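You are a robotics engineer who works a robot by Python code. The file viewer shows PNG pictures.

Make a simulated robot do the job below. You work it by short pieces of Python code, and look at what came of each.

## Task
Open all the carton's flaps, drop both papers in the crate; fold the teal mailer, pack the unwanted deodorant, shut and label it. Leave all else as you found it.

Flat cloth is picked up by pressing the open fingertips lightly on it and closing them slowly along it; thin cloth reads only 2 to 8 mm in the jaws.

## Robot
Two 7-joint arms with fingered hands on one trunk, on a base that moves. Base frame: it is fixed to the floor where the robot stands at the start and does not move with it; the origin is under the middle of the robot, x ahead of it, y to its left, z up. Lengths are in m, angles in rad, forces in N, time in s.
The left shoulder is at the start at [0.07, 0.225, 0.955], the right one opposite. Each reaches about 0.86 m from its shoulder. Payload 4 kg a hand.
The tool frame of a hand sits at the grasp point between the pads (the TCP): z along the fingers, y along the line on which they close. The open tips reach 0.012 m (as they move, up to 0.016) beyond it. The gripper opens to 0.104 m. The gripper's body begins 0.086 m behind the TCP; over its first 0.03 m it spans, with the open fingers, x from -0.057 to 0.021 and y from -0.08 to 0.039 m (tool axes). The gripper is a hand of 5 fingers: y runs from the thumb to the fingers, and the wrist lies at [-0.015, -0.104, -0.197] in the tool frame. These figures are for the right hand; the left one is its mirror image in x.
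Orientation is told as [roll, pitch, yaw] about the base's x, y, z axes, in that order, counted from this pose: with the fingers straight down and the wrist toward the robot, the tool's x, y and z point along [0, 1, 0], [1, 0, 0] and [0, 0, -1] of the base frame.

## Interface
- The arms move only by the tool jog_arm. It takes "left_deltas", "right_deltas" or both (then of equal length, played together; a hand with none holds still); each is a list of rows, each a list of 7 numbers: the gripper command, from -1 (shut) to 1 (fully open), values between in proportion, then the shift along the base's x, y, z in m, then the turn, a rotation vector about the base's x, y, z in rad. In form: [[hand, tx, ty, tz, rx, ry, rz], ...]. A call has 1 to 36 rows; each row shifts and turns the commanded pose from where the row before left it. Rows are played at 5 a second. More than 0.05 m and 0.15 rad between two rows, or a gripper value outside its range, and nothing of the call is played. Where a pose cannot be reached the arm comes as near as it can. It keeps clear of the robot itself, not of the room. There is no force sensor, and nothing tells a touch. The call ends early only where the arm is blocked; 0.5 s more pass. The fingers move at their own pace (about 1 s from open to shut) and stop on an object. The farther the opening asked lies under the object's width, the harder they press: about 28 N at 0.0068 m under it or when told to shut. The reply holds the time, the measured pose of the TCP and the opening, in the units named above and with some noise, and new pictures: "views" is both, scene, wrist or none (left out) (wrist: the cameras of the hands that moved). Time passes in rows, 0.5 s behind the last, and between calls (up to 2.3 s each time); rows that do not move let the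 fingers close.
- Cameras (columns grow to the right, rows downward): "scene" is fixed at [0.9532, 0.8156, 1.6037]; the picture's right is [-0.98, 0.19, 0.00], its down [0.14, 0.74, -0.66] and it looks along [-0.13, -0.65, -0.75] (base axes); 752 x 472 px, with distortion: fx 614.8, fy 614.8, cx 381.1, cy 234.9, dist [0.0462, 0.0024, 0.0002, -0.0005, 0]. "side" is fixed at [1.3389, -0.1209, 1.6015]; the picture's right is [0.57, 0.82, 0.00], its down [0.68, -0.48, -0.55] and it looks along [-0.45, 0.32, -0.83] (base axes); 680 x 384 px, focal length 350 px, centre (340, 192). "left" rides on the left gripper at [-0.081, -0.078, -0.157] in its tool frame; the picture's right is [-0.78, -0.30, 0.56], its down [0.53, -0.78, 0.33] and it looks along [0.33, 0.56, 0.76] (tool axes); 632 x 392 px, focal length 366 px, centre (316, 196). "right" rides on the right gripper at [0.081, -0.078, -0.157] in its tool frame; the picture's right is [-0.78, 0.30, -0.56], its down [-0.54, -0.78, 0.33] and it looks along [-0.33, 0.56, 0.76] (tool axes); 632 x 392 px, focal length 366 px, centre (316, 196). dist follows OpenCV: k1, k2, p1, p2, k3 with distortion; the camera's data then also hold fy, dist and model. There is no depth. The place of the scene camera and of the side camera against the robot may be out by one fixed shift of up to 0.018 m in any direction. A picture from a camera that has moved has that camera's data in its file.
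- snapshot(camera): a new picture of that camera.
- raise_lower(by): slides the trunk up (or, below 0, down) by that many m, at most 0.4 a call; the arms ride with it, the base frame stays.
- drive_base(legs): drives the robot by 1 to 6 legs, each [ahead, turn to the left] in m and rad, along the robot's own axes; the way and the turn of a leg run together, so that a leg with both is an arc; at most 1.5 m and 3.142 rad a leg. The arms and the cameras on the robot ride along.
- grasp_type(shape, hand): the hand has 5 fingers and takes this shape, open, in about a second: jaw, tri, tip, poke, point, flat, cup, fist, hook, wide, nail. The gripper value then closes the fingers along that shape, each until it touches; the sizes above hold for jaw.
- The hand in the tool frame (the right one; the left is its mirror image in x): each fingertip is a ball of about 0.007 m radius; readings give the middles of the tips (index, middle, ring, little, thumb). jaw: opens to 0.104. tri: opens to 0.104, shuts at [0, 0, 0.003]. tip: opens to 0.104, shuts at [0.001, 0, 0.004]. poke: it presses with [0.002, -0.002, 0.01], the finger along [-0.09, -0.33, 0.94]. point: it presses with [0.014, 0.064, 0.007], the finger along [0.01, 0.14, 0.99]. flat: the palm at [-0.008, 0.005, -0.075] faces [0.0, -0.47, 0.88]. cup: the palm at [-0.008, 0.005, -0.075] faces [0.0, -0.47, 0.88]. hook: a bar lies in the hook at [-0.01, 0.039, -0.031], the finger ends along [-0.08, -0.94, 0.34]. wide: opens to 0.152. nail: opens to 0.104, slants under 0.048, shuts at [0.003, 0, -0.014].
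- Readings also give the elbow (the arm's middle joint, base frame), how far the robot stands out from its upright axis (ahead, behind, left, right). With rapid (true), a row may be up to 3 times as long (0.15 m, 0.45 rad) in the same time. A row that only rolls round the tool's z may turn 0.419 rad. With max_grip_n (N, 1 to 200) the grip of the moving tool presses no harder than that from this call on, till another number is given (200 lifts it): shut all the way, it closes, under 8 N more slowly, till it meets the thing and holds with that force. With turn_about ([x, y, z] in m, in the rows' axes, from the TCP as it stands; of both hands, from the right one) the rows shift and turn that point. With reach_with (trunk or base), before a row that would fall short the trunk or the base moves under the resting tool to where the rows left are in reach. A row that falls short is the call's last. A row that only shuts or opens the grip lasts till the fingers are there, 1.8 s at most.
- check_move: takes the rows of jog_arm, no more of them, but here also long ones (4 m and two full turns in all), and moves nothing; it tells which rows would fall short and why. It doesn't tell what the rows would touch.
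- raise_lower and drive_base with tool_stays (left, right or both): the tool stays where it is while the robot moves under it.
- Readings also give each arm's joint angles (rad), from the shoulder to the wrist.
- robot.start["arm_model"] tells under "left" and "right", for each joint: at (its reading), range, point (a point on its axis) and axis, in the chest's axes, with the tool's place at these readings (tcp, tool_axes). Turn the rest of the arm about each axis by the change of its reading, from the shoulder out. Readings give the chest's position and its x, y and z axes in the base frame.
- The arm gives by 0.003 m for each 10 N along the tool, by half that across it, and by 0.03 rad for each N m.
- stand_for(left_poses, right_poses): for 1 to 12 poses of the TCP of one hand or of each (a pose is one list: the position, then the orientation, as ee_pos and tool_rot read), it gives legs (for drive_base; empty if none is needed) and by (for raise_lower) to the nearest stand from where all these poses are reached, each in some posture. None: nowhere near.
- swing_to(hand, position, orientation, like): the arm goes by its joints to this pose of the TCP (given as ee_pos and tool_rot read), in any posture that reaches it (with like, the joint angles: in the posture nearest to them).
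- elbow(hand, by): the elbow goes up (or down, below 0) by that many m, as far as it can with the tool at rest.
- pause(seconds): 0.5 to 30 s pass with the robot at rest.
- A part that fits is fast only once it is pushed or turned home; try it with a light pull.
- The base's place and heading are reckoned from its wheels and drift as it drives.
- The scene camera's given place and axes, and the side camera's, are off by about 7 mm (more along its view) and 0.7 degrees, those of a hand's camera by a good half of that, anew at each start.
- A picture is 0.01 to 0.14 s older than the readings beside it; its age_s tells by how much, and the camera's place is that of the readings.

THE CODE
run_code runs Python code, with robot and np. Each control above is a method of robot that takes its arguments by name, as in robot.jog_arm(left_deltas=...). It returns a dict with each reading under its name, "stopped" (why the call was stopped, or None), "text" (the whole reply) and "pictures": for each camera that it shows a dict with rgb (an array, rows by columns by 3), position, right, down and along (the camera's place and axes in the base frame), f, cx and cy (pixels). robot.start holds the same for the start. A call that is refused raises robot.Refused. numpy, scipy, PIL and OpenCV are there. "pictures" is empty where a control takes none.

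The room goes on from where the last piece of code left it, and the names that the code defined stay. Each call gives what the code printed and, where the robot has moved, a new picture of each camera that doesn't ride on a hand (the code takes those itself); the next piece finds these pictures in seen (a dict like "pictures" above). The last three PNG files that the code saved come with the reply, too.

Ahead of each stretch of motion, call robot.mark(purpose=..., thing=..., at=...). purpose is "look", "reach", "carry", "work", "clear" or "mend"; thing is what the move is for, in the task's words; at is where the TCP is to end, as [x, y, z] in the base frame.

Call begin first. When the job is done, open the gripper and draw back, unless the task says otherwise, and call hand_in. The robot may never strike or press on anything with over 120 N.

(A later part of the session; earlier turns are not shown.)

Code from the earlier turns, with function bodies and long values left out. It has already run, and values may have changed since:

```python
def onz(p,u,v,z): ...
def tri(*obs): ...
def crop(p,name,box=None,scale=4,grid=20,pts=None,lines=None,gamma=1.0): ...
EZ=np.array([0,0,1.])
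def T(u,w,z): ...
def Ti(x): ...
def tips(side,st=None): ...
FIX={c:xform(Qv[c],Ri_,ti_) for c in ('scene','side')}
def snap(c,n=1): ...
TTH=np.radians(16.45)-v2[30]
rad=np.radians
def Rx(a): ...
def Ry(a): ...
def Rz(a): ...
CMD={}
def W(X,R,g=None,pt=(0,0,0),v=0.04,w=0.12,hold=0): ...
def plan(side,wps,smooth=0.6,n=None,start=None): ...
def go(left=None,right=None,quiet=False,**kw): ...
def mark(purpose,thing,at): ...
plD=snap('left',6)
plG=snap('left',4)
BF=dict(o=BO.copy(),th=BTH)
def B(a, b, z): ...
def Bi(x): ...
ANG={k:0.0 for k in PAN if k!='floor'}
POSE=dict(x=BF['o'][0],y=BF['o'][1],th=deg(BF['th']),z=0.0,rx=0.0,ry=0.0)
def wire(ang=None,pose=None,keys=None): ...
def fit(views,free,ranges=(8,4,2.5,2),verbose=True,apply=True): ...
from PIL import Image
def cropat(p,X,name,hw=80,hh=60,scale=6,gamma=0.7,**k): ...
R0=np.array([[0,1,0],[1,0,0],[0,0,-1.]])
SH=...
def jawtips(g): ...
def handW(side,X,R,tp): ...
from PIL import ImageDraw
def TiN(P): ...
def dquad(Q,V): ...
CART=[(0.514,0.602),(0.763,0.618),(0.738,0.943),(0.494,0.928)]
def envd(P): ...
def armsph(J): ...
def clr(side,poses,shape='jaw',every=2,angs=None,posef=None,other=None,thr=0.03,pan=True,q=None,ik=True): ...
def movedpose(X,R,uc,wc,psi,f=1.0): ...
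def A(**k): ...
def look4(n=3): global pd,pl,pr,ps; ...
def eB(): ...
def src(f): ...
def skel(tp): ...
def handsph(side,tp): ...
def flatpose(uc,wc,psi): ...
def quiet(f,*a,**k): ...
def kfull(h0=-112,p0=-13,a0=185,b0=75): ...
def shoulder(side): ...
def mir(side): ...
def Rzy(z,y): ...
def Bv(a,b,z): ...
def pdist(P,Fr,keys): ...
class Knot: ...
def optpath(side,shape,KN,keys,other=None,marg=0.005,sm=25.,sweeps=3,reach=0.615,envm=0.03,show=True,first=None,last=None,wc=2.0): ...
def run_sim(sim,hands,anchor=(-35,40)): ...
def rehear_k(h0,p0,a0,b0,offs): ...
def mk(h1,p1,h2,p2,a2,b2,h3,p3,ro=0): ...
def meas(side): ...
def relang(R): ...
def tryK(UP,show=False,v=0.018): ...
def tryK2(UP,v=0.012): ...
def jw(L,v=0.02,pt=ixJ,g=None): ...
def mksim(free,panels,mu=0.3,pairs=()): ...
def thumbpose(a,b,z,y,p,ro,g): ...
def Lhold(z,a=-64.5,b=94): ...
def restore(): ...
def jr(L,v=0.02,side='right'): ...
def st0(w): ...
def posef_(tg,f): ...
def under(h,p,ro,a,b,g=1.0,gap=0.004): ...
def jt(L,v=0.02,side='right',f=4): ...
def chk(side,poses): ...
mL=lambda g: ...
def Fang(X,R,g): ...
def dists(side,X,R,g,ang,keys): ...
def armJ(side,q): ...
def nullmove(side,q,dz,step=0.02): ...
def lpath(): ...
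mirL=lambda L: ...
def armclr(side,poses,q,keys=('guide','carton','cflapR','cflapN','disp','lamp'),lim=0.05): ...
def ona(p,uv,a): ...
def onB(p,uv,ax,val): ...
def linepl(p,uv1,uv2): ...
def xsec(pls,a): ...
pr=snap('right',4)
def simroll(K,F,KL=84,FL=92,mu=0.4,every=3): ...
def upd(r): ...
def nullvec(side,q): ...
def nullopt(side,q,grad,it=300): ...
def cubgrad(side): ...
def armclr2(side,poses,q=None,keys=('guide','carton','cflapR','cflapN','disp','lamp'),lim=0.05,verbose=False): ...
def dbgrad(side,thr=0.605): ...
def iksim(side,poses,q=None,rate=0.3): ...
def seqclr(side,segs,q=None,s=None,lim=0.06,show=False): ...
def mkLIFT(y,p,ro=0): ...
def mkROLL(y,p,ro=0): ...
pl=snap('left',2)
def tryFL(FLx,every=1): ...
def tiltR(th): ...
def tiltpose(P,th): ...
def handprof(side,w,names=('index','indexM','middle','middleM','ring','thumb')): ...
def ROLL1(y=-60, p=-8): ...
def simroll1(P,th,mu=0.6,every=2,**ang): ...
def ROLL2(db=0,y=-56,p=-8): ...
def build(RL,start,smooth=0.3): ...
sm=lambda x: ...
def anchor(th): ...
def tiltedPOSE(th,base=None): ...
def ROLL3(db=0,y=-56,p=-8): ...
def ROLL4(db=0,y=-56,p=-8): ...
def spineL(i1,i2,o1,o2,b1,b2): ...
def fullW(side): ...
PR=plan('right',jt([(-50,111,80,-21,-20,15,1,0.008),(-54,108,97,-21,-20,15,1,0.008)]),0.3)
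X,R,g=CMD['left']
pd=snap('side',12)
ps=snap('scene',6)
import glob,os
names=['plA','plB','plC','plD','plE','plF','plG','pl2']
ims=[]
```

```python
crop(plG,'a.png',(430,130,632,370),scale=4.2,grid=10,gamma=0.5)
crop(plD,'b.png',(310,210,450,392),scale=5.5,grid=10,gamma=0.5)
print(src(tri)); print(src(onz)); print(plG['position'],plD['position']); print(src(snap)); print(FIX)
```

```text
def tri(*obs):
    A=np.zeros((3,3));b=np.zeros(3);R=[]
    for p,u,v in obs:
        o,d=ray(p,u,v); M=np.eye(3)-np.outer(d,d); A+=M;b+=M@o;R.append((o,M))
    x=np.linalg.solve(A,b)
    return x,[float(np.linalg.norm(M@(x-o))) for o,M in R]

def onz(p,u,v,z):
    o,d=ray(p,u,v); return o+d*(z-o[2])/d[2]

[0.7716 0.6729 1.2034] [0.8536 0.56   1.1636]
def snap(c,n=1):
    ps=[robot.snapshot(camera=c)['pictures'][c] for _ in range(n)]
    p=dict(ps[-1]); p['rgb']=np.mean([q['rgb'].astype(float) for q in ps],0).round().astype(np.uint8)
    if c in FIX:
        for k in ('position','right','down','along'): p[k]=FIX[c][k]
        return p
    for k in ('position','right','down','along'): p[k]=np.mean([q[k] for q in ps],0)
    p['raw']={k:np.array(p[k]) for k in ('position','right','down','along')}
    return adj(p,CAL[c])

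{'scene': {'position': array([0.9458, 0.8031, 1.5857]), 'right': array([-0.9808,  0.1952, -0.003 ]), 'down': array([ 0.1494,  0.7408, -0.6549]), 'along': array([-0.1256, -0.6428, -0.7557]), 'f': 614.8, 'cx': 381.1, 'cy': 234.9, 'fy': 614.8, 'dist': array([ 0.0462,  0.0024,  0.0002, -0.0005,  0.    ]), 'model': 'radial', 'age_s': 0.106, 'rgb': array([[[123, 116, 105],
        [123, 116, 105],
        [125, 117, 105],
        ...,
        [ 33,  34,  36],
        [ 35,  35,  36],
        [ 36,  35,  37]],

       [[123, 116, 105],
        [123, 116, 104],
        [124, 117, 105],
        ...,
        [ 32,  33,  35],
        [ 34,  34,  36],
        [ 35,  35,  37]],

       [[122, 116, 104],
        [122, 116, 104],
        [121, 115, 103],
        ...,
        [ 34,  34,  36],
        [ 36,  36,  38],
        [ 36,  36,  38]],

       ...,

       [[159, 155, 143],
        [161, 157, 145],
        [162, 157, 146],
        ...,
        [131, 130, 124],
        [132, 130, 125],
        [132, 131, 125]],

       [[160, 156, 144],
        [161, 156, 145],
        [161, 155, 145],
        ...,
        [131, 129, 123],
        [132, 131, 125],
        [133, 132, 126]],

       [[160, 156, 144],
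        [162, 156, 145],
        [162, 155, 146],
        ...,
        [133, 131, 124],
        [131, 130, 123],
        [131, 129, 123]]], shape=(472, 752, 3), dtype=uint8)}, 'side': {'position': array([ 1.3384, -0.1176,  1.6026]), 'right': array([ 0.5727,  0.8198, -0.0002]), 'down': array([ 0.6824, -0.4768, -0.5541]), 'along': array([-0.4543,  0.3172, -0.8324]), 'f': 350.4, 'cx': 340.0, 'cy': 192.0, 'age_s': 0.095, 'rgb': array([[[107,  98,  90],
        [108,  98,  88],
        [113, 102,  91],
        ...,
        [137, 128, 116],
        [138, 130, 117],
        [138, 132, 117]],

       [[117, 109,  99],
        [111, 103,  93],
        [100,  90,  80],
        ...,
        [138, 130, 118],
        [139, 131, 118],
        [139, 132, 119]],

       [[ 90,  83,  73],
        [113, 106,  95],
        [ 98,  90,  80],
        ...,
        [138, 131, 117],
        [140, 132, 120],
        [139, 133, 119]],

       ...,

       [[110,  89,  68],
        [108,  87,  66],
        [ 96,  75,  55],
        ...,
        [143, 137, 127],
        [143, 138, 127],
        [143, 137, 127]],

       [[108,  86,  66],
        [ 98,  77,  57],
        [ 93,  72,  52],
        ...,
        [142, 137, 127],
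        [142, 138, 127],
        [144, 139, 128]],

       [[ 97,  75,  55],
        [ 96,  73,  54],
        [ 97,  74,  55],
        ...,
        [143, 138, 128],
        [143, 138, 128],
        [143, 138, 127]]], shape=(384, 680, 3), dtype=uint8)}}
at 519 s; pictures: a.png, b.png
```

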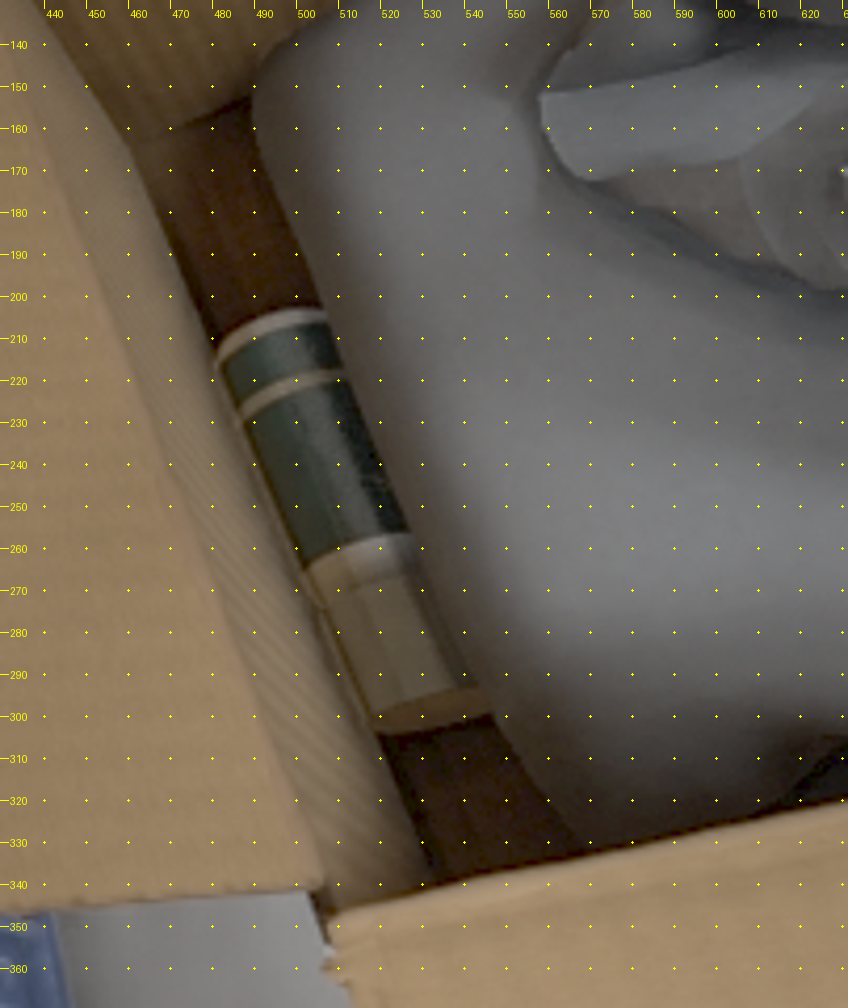

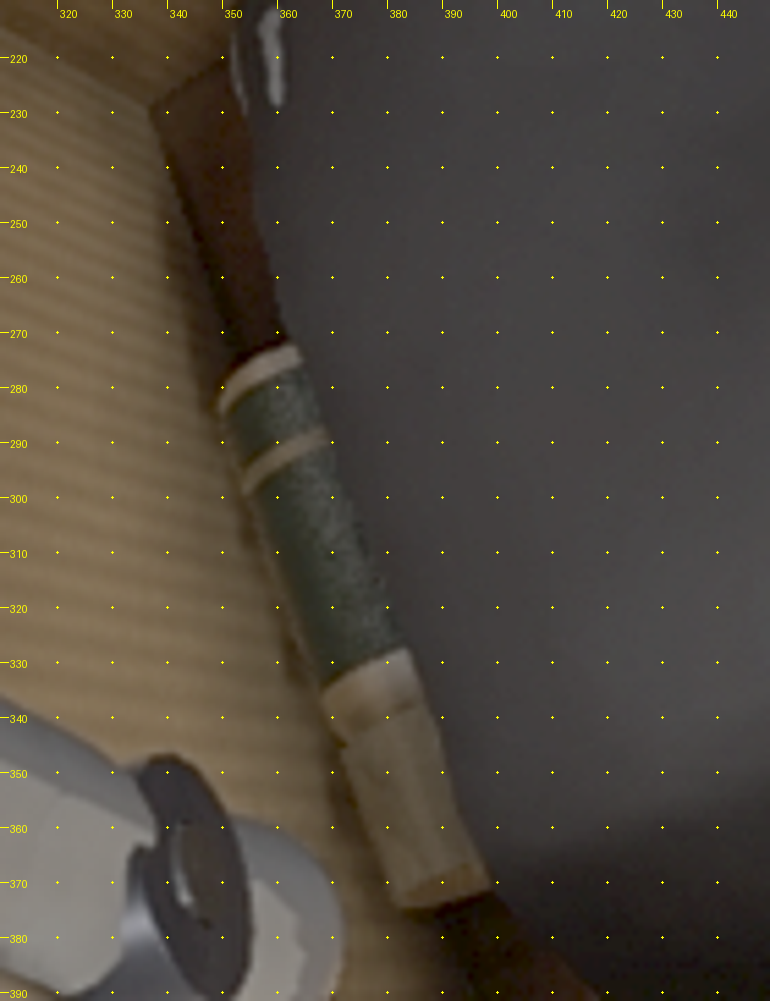

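```python
def triT(*o):
    x,e=tri(*o); return Ti(x).round(4).tolist(),np.round(e,4).tolist()
print('floor corner FL',triT((plG,461.5,164),(plD,337,229.5)))
print('base top-left',triT((plG,480.8,215),(plD,349.3,283)))
print('gold ring left',triT((plG,486.5,229),(plD,354,298)))
print('green end left',triT((plG,501.5,264.5),(plD,368,334.5)))
print('cap bottom-left',triT((plG,520,303.5),(plD,382,374)))
for nm,uv in (('base L',(480.8,215)),('base R',(507,204.5)),('base apex',(493,205.3)),('green L',(501.5,264.5)),('green R',(527,257)),('cap L',(517.5,300)),('cap R',(547,296)),('cap face mid',(532,298.5))):
    print(nm,[Ti(onz(plG,*uv,z))[:2].round(4).tolist() for z in (0.772,0.79)])
for nm,uv in (('floor line 1',(461.5,164)),('floor line 2',(480,211)),('floor line 3',(520,305)),('floor line 4',(533,338))):
    print(nm,Ti(onz(plG,*uv,0.754))[:2].round(4).tolist())
for nm,uv in (('rim NL',(508,348)),('rim FL',(412,90)),('rim N2',(632,319))):
    print(nm,Ti(onz(plG,*uv,0.927))[:2].round(4).tolist())
for nm,uv in (('gar 1',(489.5,160)),('gar 2',(507,204)),('gar 3',(527,257)),('gar 4',(547,299)),('gar 5',(568,332))):
    print(nm,[Ti(onz(plG,*uv,z))[:2].round(4).tolist() for z in (0.775,0.80)])
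```

```text
floor corner FL ([0.739, 0.9418, 0.7526], [0.0007, 0.0007])
base top-left ([0.6514, 0.9355, 0.7719], [0.0008, 0.0008])
gold ring left ([0.6315, 0.9338, 0.7739], [0.0007, 0.0007])
green end left ([0.5882, 0.9304, 0.7712], [0.0006, 0.0006])
cap bottom-left ([0.5447, 0.9246, 0.7759], [0.0016, 0.0016])
base L [[0.6505, 0.9353], [0.6422, 0.9329]]
base R [[0.6538, 0.905], [0.6454, 0.9039]]
base apex [[0.658, 0.9193], [0.6494, 0.9176]]
green L [[0.5873, 0.9301], [0.5817, 0.928]]
green R [[0.5891, 0.9039], [0.5834, 0.9029]]
cap L [[0.5477, 0.9258], [0.5437, 0.9239]]
cap R [[0.5465, 0.8989], [0.5426, 0.8981]]
cap face mid [[0.5467, 0.9125], [0.5427, 0.9111]]
floor line 1 [0.7388, 0.9417]
floor line 2 [0.6643, 0.9371]
floor line 3 [0.5462, 0.9269]
floor line 4 [0.5126, 0.925]
rim NL [0.4855, 0.9233]
rim FL [0.7326, 0.9423]
rim N2 [0.4925, 0.8558]
gar 1 [[0.7167, 0.9064], [0.7013, 0.9048]]
gar 2 [[0.653, 0.9046], [0.6413, 0.9032]]
gar 3 [[0.5881, 0.9038], [0.5802, 0.9024]]
gar 4 [[0.5431, 0.8997], [0.5378, 0.8986]]
gar 5 [[0.511, 0.8928], [0.5076, 0.892]]
at 519 s; pictures: none, as the robot has not moved
```

```python
print({k:np.round(v,4).tolist() for k,v in SH.items()})
TG=(0.43,0.16,-20)
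X0,R0l,_=CMD['left']; X1,R1l=movedpose(X0,R0l,*TG)
PLc=[(X0,R0l,g) for g in (-0.7,-0.92,-0.92)]
PLm=plan('left',[W(X1,R1l,g=-0.92,v=0.013,w=0.05)],0.7,start=PLc[-1]); PL=PLc+PLm
w1=jt([(-62,75,120,-17,-18,12,1,0.018)])
flatpose(*TG); w2=jr([(30,-80,205,2,-8,4,0.7,0.028),(70,-165,245,18,0,0,0.4,0.02)]); restore()
PR=plan('right',w1+w2,0.6); print(len(PL),len(PR))
n=max(len(PL),len(PR)); fr=[0]*3+[np.linalg.norm(p[0]-X0)/np.linalg.norm(X1-X0) for p in PLm]; fr+=[1]*(n-len(fr))
pf=[posef_(TG,f) for f in fr]
OO=[handW('left',*PL[min(i,len(PL)-1)][:2],jawtips(-0.85))[0] for i in range(n)]
clr('right',PR+[PR[-1]]*(n-len(PR)),every=2,other=OO,posef=pf,thr=0.04); clr('left',PL,every=3,pan=False,thr=0.07); r_=chk('left',PL); r_=chk('right',PR)
```

```text
{'jawopen': [[0.006, 0.059, 0.003], [-0.011, 0.059, 0.004], [-0.028, 0.06, 0.0], [-0.043, 0.057, -0.019], [0.0, -0.06, 0.002]], 'jawshut': [[0.006, 0.007, 0.004], [-0.011, 0.007, 0.004], [-0.027, 0.008, 0.0], [-0.042, 0.01, -0.012], [0.0, -0.008, 0.003]], 'flat': [[0.0119, 0.0955, -0.0258], [-0.0108, 0.1065, -0.0195], [-0.0332, 0.0972, -0.0237], [-0.055, 0.0761, -0.0363], [0.0403, 0.0562, -0.0468]]}
14 13
0 [0.425 0.146 0.87 ] q [ 0.08  0.34 -0.46  1.99 -0.25 -1.05  0.98] | other/thumb 11
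2 [0.418 0.128 0.886] q [ 0.11  0.42 -0.43  2.04 -0.12 -1.11  0.91] | other/thumb 14
4 [0.396 0.101 0.923] q [ 0.2   0.55 -0.39  2.14  0.14 -1.31  0.78] | 
6 [0.383 0.068 0.958] q [ 0.31  0.67 -0.34  2.15  0.41 -1.45  0.66] | 
8 [0.388 0.029 0.975] q [ 0.39  0.78 -0.3   2.06  0.63 -1.42  0.52] | 
10 [ 0.393 -0.009  0.992] q [ 0.49  0.87 -0.3   1.94  0.83 -1.4   0.35] | 
12 [ 0.396 -0.023  0.998] q [ 0.54  0.9  -0.33  1.89  0.9  -1.38  0.28] | 
13 [ 0.396 -0.023  0.998] q [ 0.54  0.91 -0.34  1.89  0.91 -1.38  0.29] | 
0 [0.419 0.18  0.777] q [ 1.09 -0.02 -1.63  0.85  1.74 -0.79 -0.94] | 
3 [0.419 0.181 0.777] q [ 1.08 -0.02 -1.6   0.85  1.71 -0.8  -0.94] | 
6 [0.431 0.21  0.777] q [ 1.07  0.04 -1.56  0.87  1.74 -0.86 -1.05] | 
9 [0.445 0.244 0.777] q [ 1.06  0.11 -1.52  0.88  1.77 -0.94 -1.2 ] | 
12 [0.457 0.273 0.777] q [ 1.05  0.15 -1.48  0.87  1.79 -1.01 -1.31] | 
13 [0.457 0.274 0.777] q [ 1.05  0.15 -1.47  0.87  1.78 -1.02 -1.32] | 
every row is in reach
left fingertips at the last pose, as now bent (base frame): [[0.941, 0.072, 0.775], [0.958, 0.07, 0.775], [0.973, 0.067, 0.779], [0.988, 0.061, 0.791], [0.953, 0.114, 0.778]]
every row is in reach
right fingertips at the last pose, as now bent (base frame): [[1.031, -0.189, 0.995], [1.035, -0.205, 0.994], [1.039, -0.222, 0.997], [1.041, -0.237, 1.017], [0.917, -0.224, 0.996]]
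at 519 s; pictures: scene, side
```

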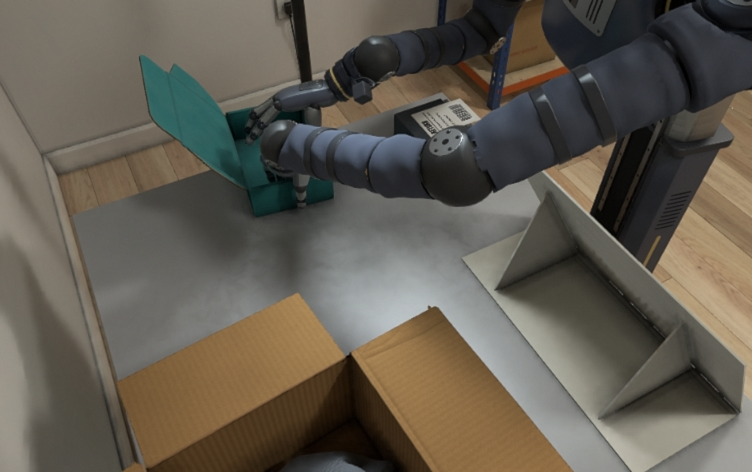

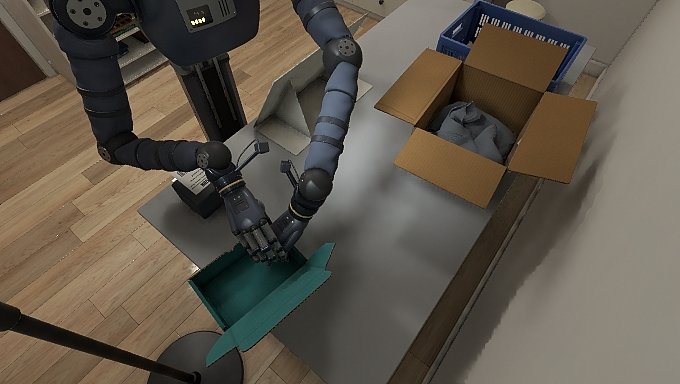

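```python
mark('carry','teal mailer: slide it fully onto the table',X1)
go(left=PL,right=PR)
flatpose(*TG); look4(4)
fit([ps,pd],['x','y','th','K','F','lid'],ranges=(10,5,2.5,2))
print('psi',POSE['th']-np.degrees(TTH))
POSE_now=dict(POSE); BF_now={k:(v.copy() if hasattr(v,'copy') else v) for k,v in BF.items()}
for s in ('left','right'): print(s,relang(CMD[s][1]),np.round([Bi(t) for t in tips(s)],1).tolist())
cropat(pd,B(0,0,40),'b.png',90,80,6,lines=wire(keys=['L1','F','R1','lid']))
crop(pr,'a.png',None,scale=2,grid=0,gamma=0.6)
cropat(ps,B(0,0,40),'c.png',110,100,5)
```

```text
left at T [0.4563 0.2711 0.7807] err mm [-0.3 -3.1  3.5] rot err [0.002 0.007 0.001] gap 0.006 elbow [0.341 0.585 1.09 ] q [1.098, 0.152, -1.564, 0.871, 1.873, -0.983, -1.311]
right at T [ 0.3944 -0.0249  0.9978] err mm [-0.9 -1.8 -0.5] rot err [ 0.007 -0.004 -0.003] gap 0.0743 elbow [ 0.016 -0.081  1.051] q [0.499, 0.826, -0.223, 1.887, 0.857, -1.45, 0.225]
t 522.3 chest z 1.243
n {'floor': 48, 'F': 67, 'K': 12, 'FL': 5, 'FR': 18, 'KL': 10, 'L1': 51, 'R1': 85, 'R2': 46, 'lid': 4, 'DL': 59, 'DR': 60, 'tuck': 82, 'KR': 1, 'L2': 9} med res 0.42
{'x': 0.9612, 'y': -0.0206, 'th': -0.6, 'K': 86.6, 'F': 89.3, 'lid': -29.3} centre T [0.4347 0.1608 0.    ]
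psi -17.307005563430717
left [-98.4   2.    0. ] [[-19.1, 103.6, 26.4], [-2.7, 101.5, 27.3], [14.3, 103.2, 30.1], [28.2, 99.3, 42.2], [-11.8, 123.4, 28.0]]
right [15.3  0.   0. ] [[57.0, -172.6, 244.0], [61.3, -188.7, 244.0], [66.7, -203.2, 248.8], [72.0, -219.8, 260.6], [-27.5, -201.4, 244.5]]
at 522 s; pictures: scene, side, b.png, a.png, c.png
```

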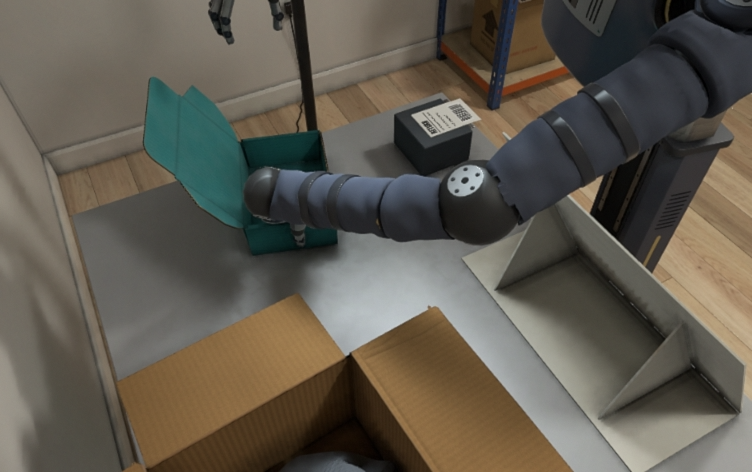

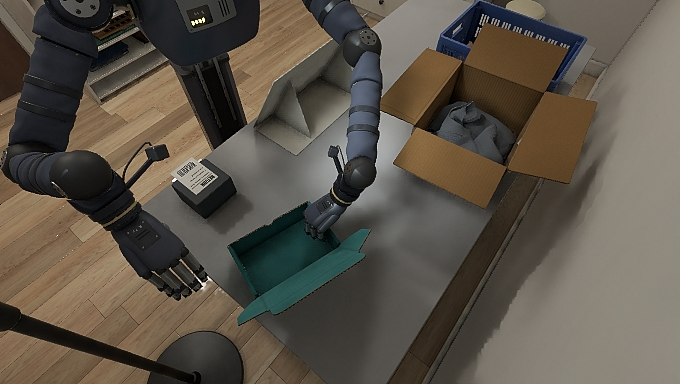

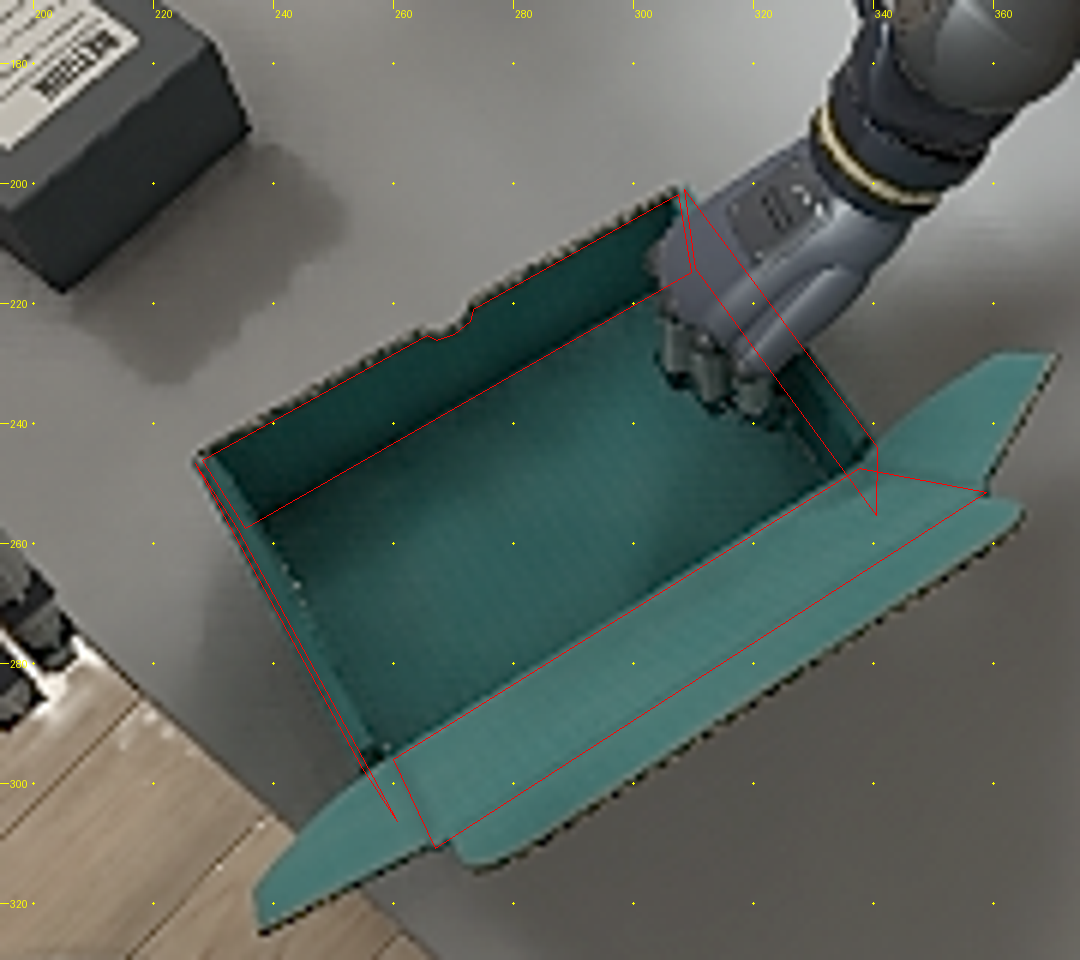

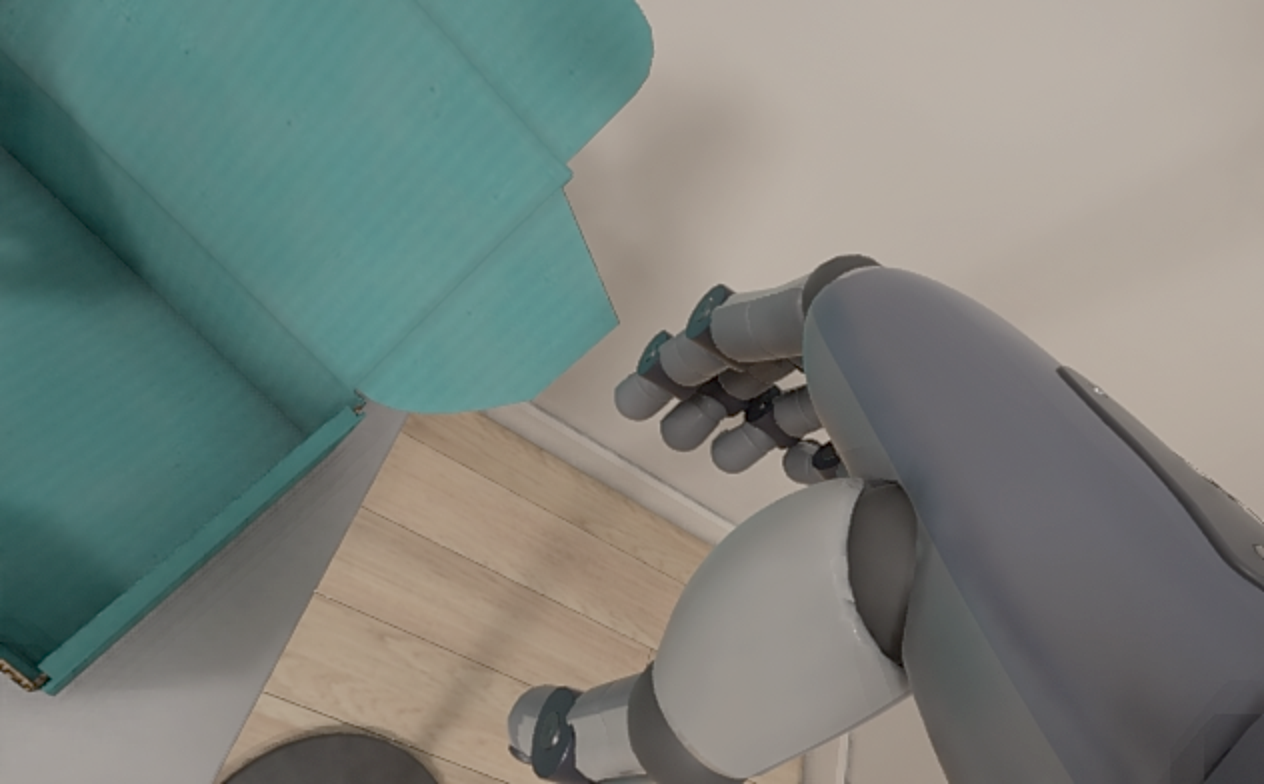

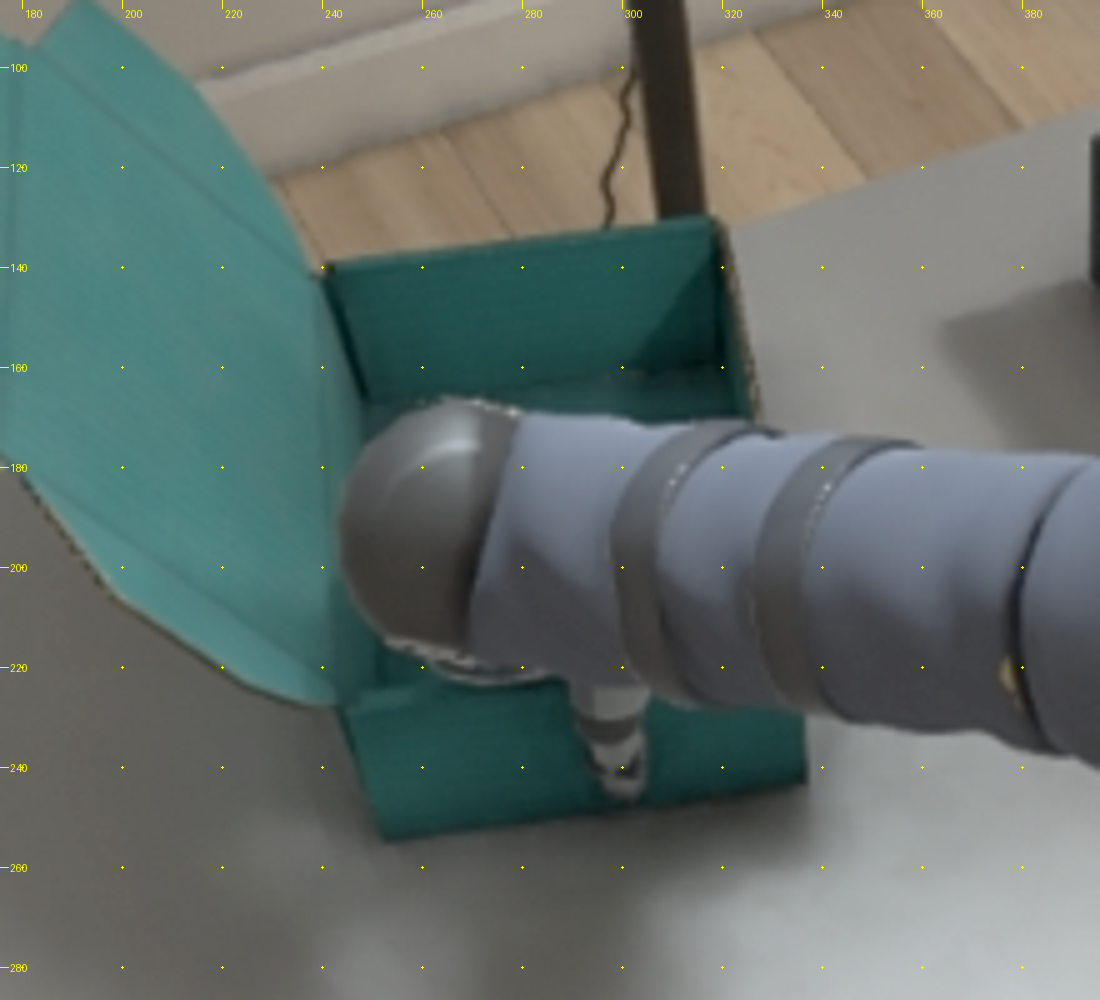

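```python
rim=[T(*c,0.927) for c in CART]; print(CART)
crop(pd,'a.png',(370,20,610,220),scale=4.6,grid=20,gamma=0.7,lines=[np.array(rim+[rim[0]]),np.array([T(0.514,0.602,0.927),T(0.523,0.475,0.90),T(0.772,0.493,0.90),T(0.763,0.618,0.927)]),np.array([T(0.514,0.602,0.927),T(0.385,0.592,0.92),T(0.367,0.92,0.92),T(0.494,0.928,0.927)]),np.array([T(0.494,0.928,0.927),T(0.487,1.04,0.98),T(0.731,1.056,0.98),T(0.738,0.943,0.927)])])
for nm,uv in (('NR',(413.8,125.8)),('FR',(506.5,167.5)),('FL',(543.2,92.8))): print(nm,Ti(onz(pd,*uv,0.927)).round(4))
print('NR scene',Ti(onz(ps,347.5,355,0.927)).round(4),'tri',triT((ps,347.5,355),(pd,413.8,125.8)))
def RT(yaw=0,pitch=0,roll=0): return Rz(np.degrees(TTH)+yaw)@Ry(pitch)@Rx(roll)@R0
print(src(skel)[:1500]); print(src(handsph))
```

```text
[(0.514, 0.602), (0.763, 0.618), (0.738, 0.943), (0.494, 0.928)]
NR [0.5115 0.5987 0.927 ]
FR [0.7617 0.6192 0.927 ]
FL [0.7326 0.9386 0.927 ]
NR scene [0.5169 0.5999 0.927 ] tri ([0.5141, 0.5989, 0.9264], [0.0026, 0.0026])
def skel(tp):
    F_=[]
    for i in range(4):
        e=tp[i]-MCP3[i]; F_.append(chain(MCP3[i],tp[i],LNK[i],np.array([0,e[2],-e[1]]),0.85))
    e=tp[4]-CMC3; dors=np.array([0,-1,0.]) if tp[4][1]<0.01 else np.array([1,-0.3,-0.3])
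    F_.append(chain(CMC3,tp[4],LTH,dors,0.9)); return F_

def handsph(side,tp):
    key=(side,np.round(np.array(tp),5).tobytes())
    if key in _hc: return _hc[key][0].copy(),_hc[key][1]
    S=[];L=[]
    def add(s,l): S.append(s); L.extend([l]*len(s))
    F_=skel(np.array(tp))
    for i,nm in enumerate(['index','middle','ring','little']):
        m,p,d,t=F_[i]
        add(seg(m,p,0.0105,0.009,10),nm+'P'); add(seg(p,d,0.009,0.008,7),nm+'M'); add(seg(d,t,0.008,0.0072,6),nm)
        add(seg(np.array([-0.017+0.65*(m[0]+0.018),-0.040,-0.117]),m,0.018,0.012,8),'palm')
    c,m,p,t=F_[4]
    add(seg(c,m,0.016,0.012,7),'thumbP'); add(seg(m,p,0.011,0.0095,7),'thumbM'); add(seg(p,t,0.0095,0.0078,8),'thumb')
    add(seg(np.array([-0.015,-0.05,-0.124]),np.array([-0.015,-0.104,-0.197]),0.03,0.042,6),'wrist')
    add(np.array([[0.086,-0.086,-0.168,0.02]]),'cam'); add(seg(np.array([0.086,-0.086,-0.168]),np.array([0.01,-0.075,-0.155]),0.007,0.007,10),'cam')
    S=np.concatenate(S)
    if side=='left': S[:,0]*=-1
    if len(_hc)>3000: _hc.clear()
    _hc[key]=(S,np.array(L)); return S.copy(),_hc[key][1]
at 522 s; pictures: a.png
```

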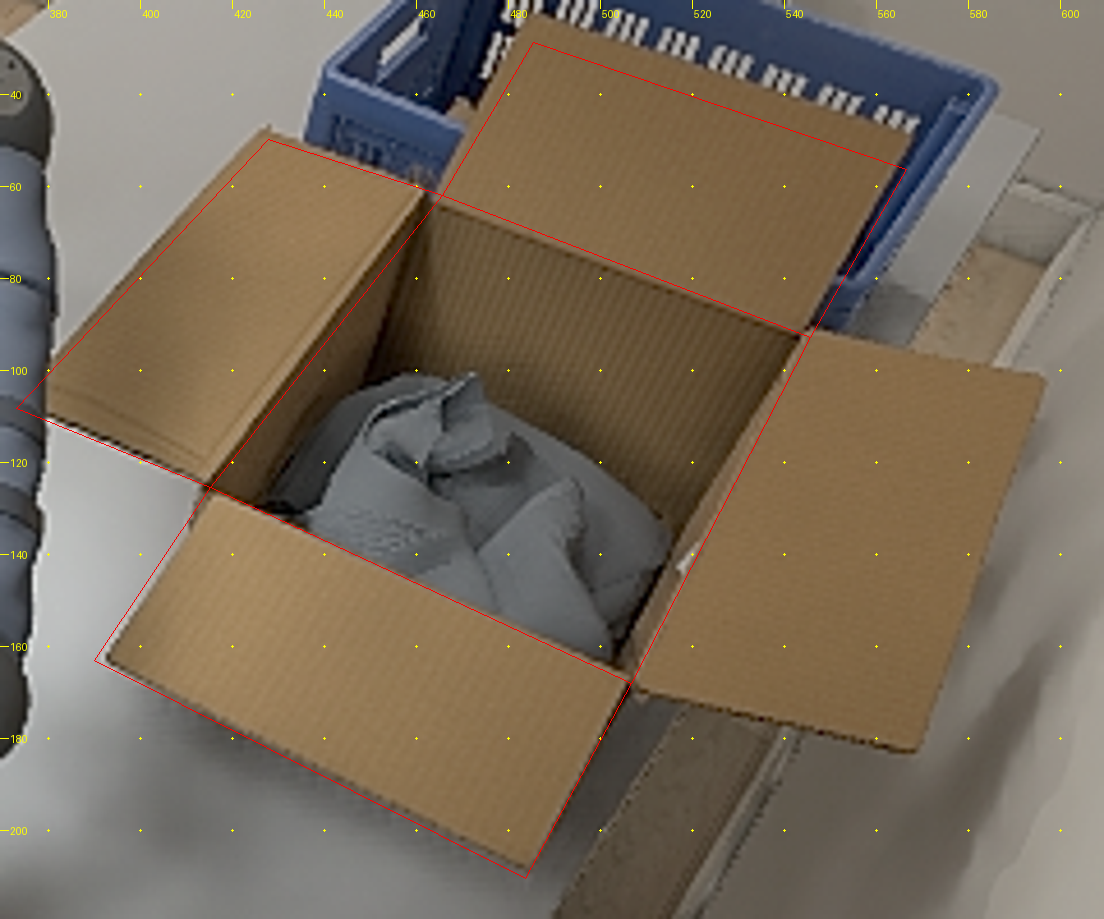

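```python
CART[:]=[(0.513,0.599),(0.763,0.619),(0.735,0.941),(0.489,0.923)]
CAN=dict(c=np.array([0.5985,0.9135,0.772]),ang=4.2,L=0.106,r=0.018)
def walls(P):
    Q=TiN(P); D={}
    for nm,i in (('wR',0),('wF',1),('wL',2),('wN',3)):
        a,b=CART[i],CART[(i+1)%4]; D[nm]=dquad(Q,[(*a,0.75),(*b,0.75),(*b,0.927),(*a,0.927)])-0.002
    E=envd(P)
    for k in ('cflapN','cflapL','guide'): D[k]=E[k]
    return D
tipg=np.array([[0.003,0.059,0.003],[-0.011,0.0,-0.045],[-0.027,0.0,-0.045],[-0.042,0.0,-0.05],[0.0,-0.06,0.002]])
def gripclr(X,R,tp,q,show=True):
    qq,J,e=iksim('left',[(X,R,1)]*8,q)[-1]
    S,L=handW('left',X,R,tp); A_=armsph(J); S=np.r_[S,A_]; L=np.r_[L,['arm']*len(A_)]; D=walls(S[:,:3])
    s=' '.join('%s/%s %.0f'%(k,L[(d-S[:,3]).argmin()],1000*(d-S[:,3]).min()) for k,d in D.items() if (d-S[:,3]).min()<0.05)
    cam=Ti(S[L=='cam'][0,:3]).round(3)
    if show: print(s,'| cam',cam,'wrist',Ti(J[5]).round(3),'elbow',Ti(J[3]).round(3),qq.round(2),round(e,4))
    return qq
qg=np.array([0.9,0.9,-1.0,1.2,0.8,-0.9,0.3])
for du in (0,0.04):
  for ro in (20,28):
    for p in (4,10):
        c=CAN['c']+du*np.array([1,0.073,0]); print(du,ro,p,end=': '); gripclr(T(c[0],c[1]-0.001,c[2]+0.003),RT(4.2,p,ro),tipg,qg)
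```

```text
0 20 4: wL/palm -13 wN/wrist -0 cflapN/wrist -1 cflapL/palm 22 guide/arm 44 | cam [0.532 0.769 0.909] wrist [0.512 0.853 0.972] elbow [0.232 0.859 1.106] [ 0.69  1.03 -1.02  0.97  0.74 -0.68  0.44] 0.0
0 20 10: wL/palm -13 wN/wrist 19 cflapN/wrist 18 cflapL/palm 20 guide/arm 50 | cam [0.546 0.77  0.916] wrist [0.533 0.854 0.981] elbow [0.248 0.845 1.104] [ 0.75  0.97 -1.01  0.86  0.85 -0.77  0.25] 0.0
0 28 4: wL/littleP -11 wN/wrist -7 cflapN/wrist -8 cflapL/palm 36 guide/arm 41 | cam [0.532 0.752 0.889] wrist [0.513 0.827 0.963] elbow [0.236 0.853 1.101] [ 0.69  1.   -1.05  1.    0.53 -0.76  0.55] 0.0002
0 28 10: wL/littleP -11 wN/wrist 13 cflapN/wrist 12 cflapL/palm 35 guide/arm 49 | cam [0.544 0.753 0.896] wrist [0.533 0.828 0.972] elbow [0.251 0.84  1.101] [ 0.76  0.95 -1.06  0.9   0.66 -0.82  0.36] 0.0
0.04 20 4: wF/index 31 wL/palm -13 wN/arm 21 cflapN/arm 21 cflapL/palm 21 | cam [0.572 0.772 0.909] wrist [0.552 0.855 0.972] elbow [0.269 0.818 1.095] [ 0.81  0.87 -1.    0.67  0.83 -0.63  0.2 ] 0.0001
0.04 20 10: wF/index 32 wL/palm -13 wN/arm 35 cflapN/arm 36 cflapL/palm 19 | cam [0.586 0.773 0.916] wrist [0.573 0.857 0.981] elbow [0.294 0.789 1.099] [ 0.91  0.77 -1.01  0.46  0.94 -0.7  -0.03] 0.0001
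0.04 28 4: wF/index 31 wL/littleP -11 wN/arm 14 cflapN/arm 14 cflapL/palm 36 | cam [0.572 0.755 0.889] wrist [0.553 0.829 0.963] elbow [0.271 0.813 1.092] [ 0.81  0.85 -1.05  0.71  0.6  -0.69  0.36] 0.0
0.04 28 10: wF/index 32 wL/littleP -11 wN/arm 27 cflapN/arm 28 cflapL/palm 34 | cam [0.584 0.756 0.896] wrist [0.573 0.831 0.972] elbow [0.291 0.789 1.095] [ 0.89  0.77 -1.06  0.54  0.73 -0.73  0.15] 0.0
at 522 s; pictures: none, as the robot has not moved
```

```python
X,R,g=CMD['left']
w1=jr([(-19,90,30,-98,2,0,-0.45,0.005),(-20,90,95,-96,2,0,-0.3,0.02)],side='left')
w2=[W(T(0.455,0.40,0.96),RT(-90,4,0),g=0.0,v=0.035),W(T(0.50,0.66,1.03),RT(-55,6,2),g=0.3,v=0.04),W(T(0.565,0.875,1.03),RT(-22,8,5),g=0.6,v=0.035)]
for w in w2: w['w']=0.12
PL=[(X,R,-0.6)]; PL+=plan('left',w1+w2,0.8,start=PL[0]); print(len(PL))
clr('left',PL,every=2,thr=0.05); r_=chk('left',PL)
```

```text
28
0 [0.457 0.274 0.777] q [ 1.08  0.16 -1.54  0.87  1.85 -0.98 -1.32] | FL/index 6, L3/index 3
2 [0.458 0.273 0.779] q [ 1.07  0.16 -1.51  0.87  1.82 -1.   -1.31] | L1/thumb 8, L3/index 5
4 [0.458 0.27  0.796] q [ 1.09  0.18 -1.5   0.93  1.8  -1.01 -1.25] | 
6 [0.458 0.273 0.834] q [ 1.14  0.24 -1.49  1.06  1.77 -1.02 -1.13] | 
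8 [0.457 0.304 0.876] q [ 1.2   0.39 -1.5   1.3   1.73 -1.   -0.91] | 
10 [0.456 0.355 0.921] q [ 1.27  0.59 -1.5   1.55  1.67 -0.97 -0.65] | 
12 [0.458 0.411 0.96 ] q [ 1.33  0.78 -1.49  1.73  1.63 -0.98 -0.46] | 
14 [0.469 0.483 0.982] q [ 1.36  0.98 -1.47  1.82  1.63 -0.99 -0.37] | 
16 [0.482 0.558 1.002] q [ 1.39  1.16 -1.45  1.86  1.64 -1.01 -0.34] | 
18 [0.495 0.631 1.022] q [ 1.41  1.31 -1.43  1.84  1.67 -1.04 -0.33] | 
20 [0.512 0.7   1.03 ] q [ 1.43  1.4  -1.42  1.76  1.67 -1.06 -0.32] | 
22 [0.532 0.766 1.03 ] q [ 1.43  1.44 -1.42  1.63  1.65 -1.06 -0.31] | 
24 [0.552 0.831 1.03 ] q [ 1.43  1.45 -1.42  1.47  1.63 -1.07 -0.3 ] | 
26 [0.564 0.873 1.03 ] q [ 1.43  1.43 -1.42  1.35  1.61 -1.07 -0.3 ] | 
27 [0.565 0.875 1.03 ] q [ 1.43  1.43 -1.42  1.34  1.61 -1.07 -0.3 ] | 
every row is in reach
left fingertips at the last pose, as now bent (base frame): [[0.888, 0.692, 1.027], [0.889, 0.709, 1.03], [0.888, 0.726, 1.035], [0.892, 0.739, 1.047], [0.868, 0.699, 1.032]]
at 522 s; pictures: scene, side
```

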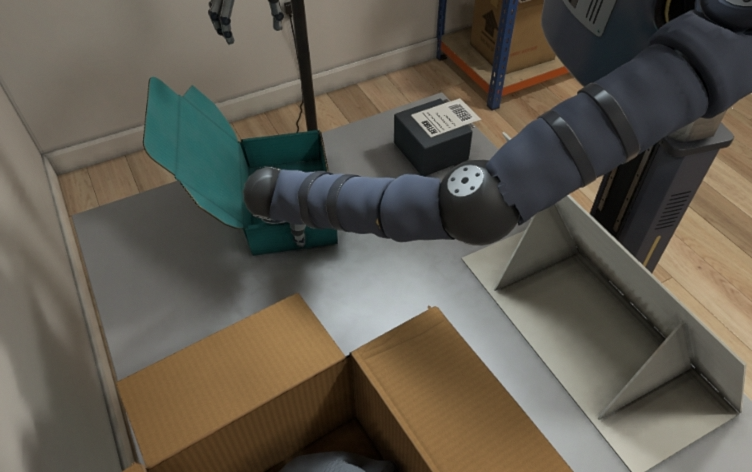

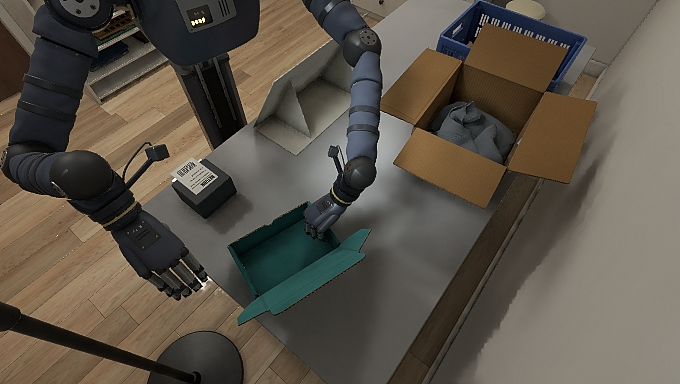

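```python
mark('reach','deodorant',PL[-1][0])
go(left=PL)
look4(4); plH=pl
fit([ps,pd],['x','y','th','K','F','lid'],ranges=(6,3,2.5,2)); POSE_now=dict(POSE); BF_now={k:(v.copy() if hasattr(v,'copy') else v) for k,v in BF.items()}
def canpts(c=None):
    c=c or CAN; ax=np.array([np.cos(rad(c['ang'])),np.sin(rad(c['ang'])),0]); s=np.array([-ax[1],ax[0],0]); out=[]
    for e in (-1,1): out.append(np.array([T(*(c['c']+e*c['L']/2*ax+c['r']*(np.cos(t)*s+np.sin(t)*EZ))) for t in np.linspace(0,2*np.pi,25)]))
    return out
crop(pl,'a.png',None,scale=2,grid=20,gamma=0.55,lines=canpts())
cropat(pd,B(0,0,40),'b.png',80,70,7)
cropat(ps,B(0,0,40),'c.png',100,90,6,gamma=0.55)
```

```text
left at T [0.564  0.8728 1.0327] err mm [-0.3 -2.4  2.7] rot err [-0.004  0.007  0.001] gap 0.0823 elbow [0.185 0.922 1.244] q [1.585, 1.431, -1.583, 1.342, 1.634, -1.07, -0.297]
t 529.1 chest z 1.2437
n {'floor': 47, 'F': 91, 'K': 12, 'FL': 9, 'FR': 18, 'KL': 10, 'L1': 67, 'R1': 87, 'R2': 46, 'lid': 4, 'DL': 59, 'DR': 61, 'tuck': 83, 'L2': 23} med res 0.41
{'x': 0.9605, 'y': -0.02, 'th': -0.7, 'K': 85.9, 'F': 90.1, 'lid': -28.7} centre T [0.4342 0.1616 0.    ]
at 529 s; pictures: scene, side, a.png, b.png, c.png
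```

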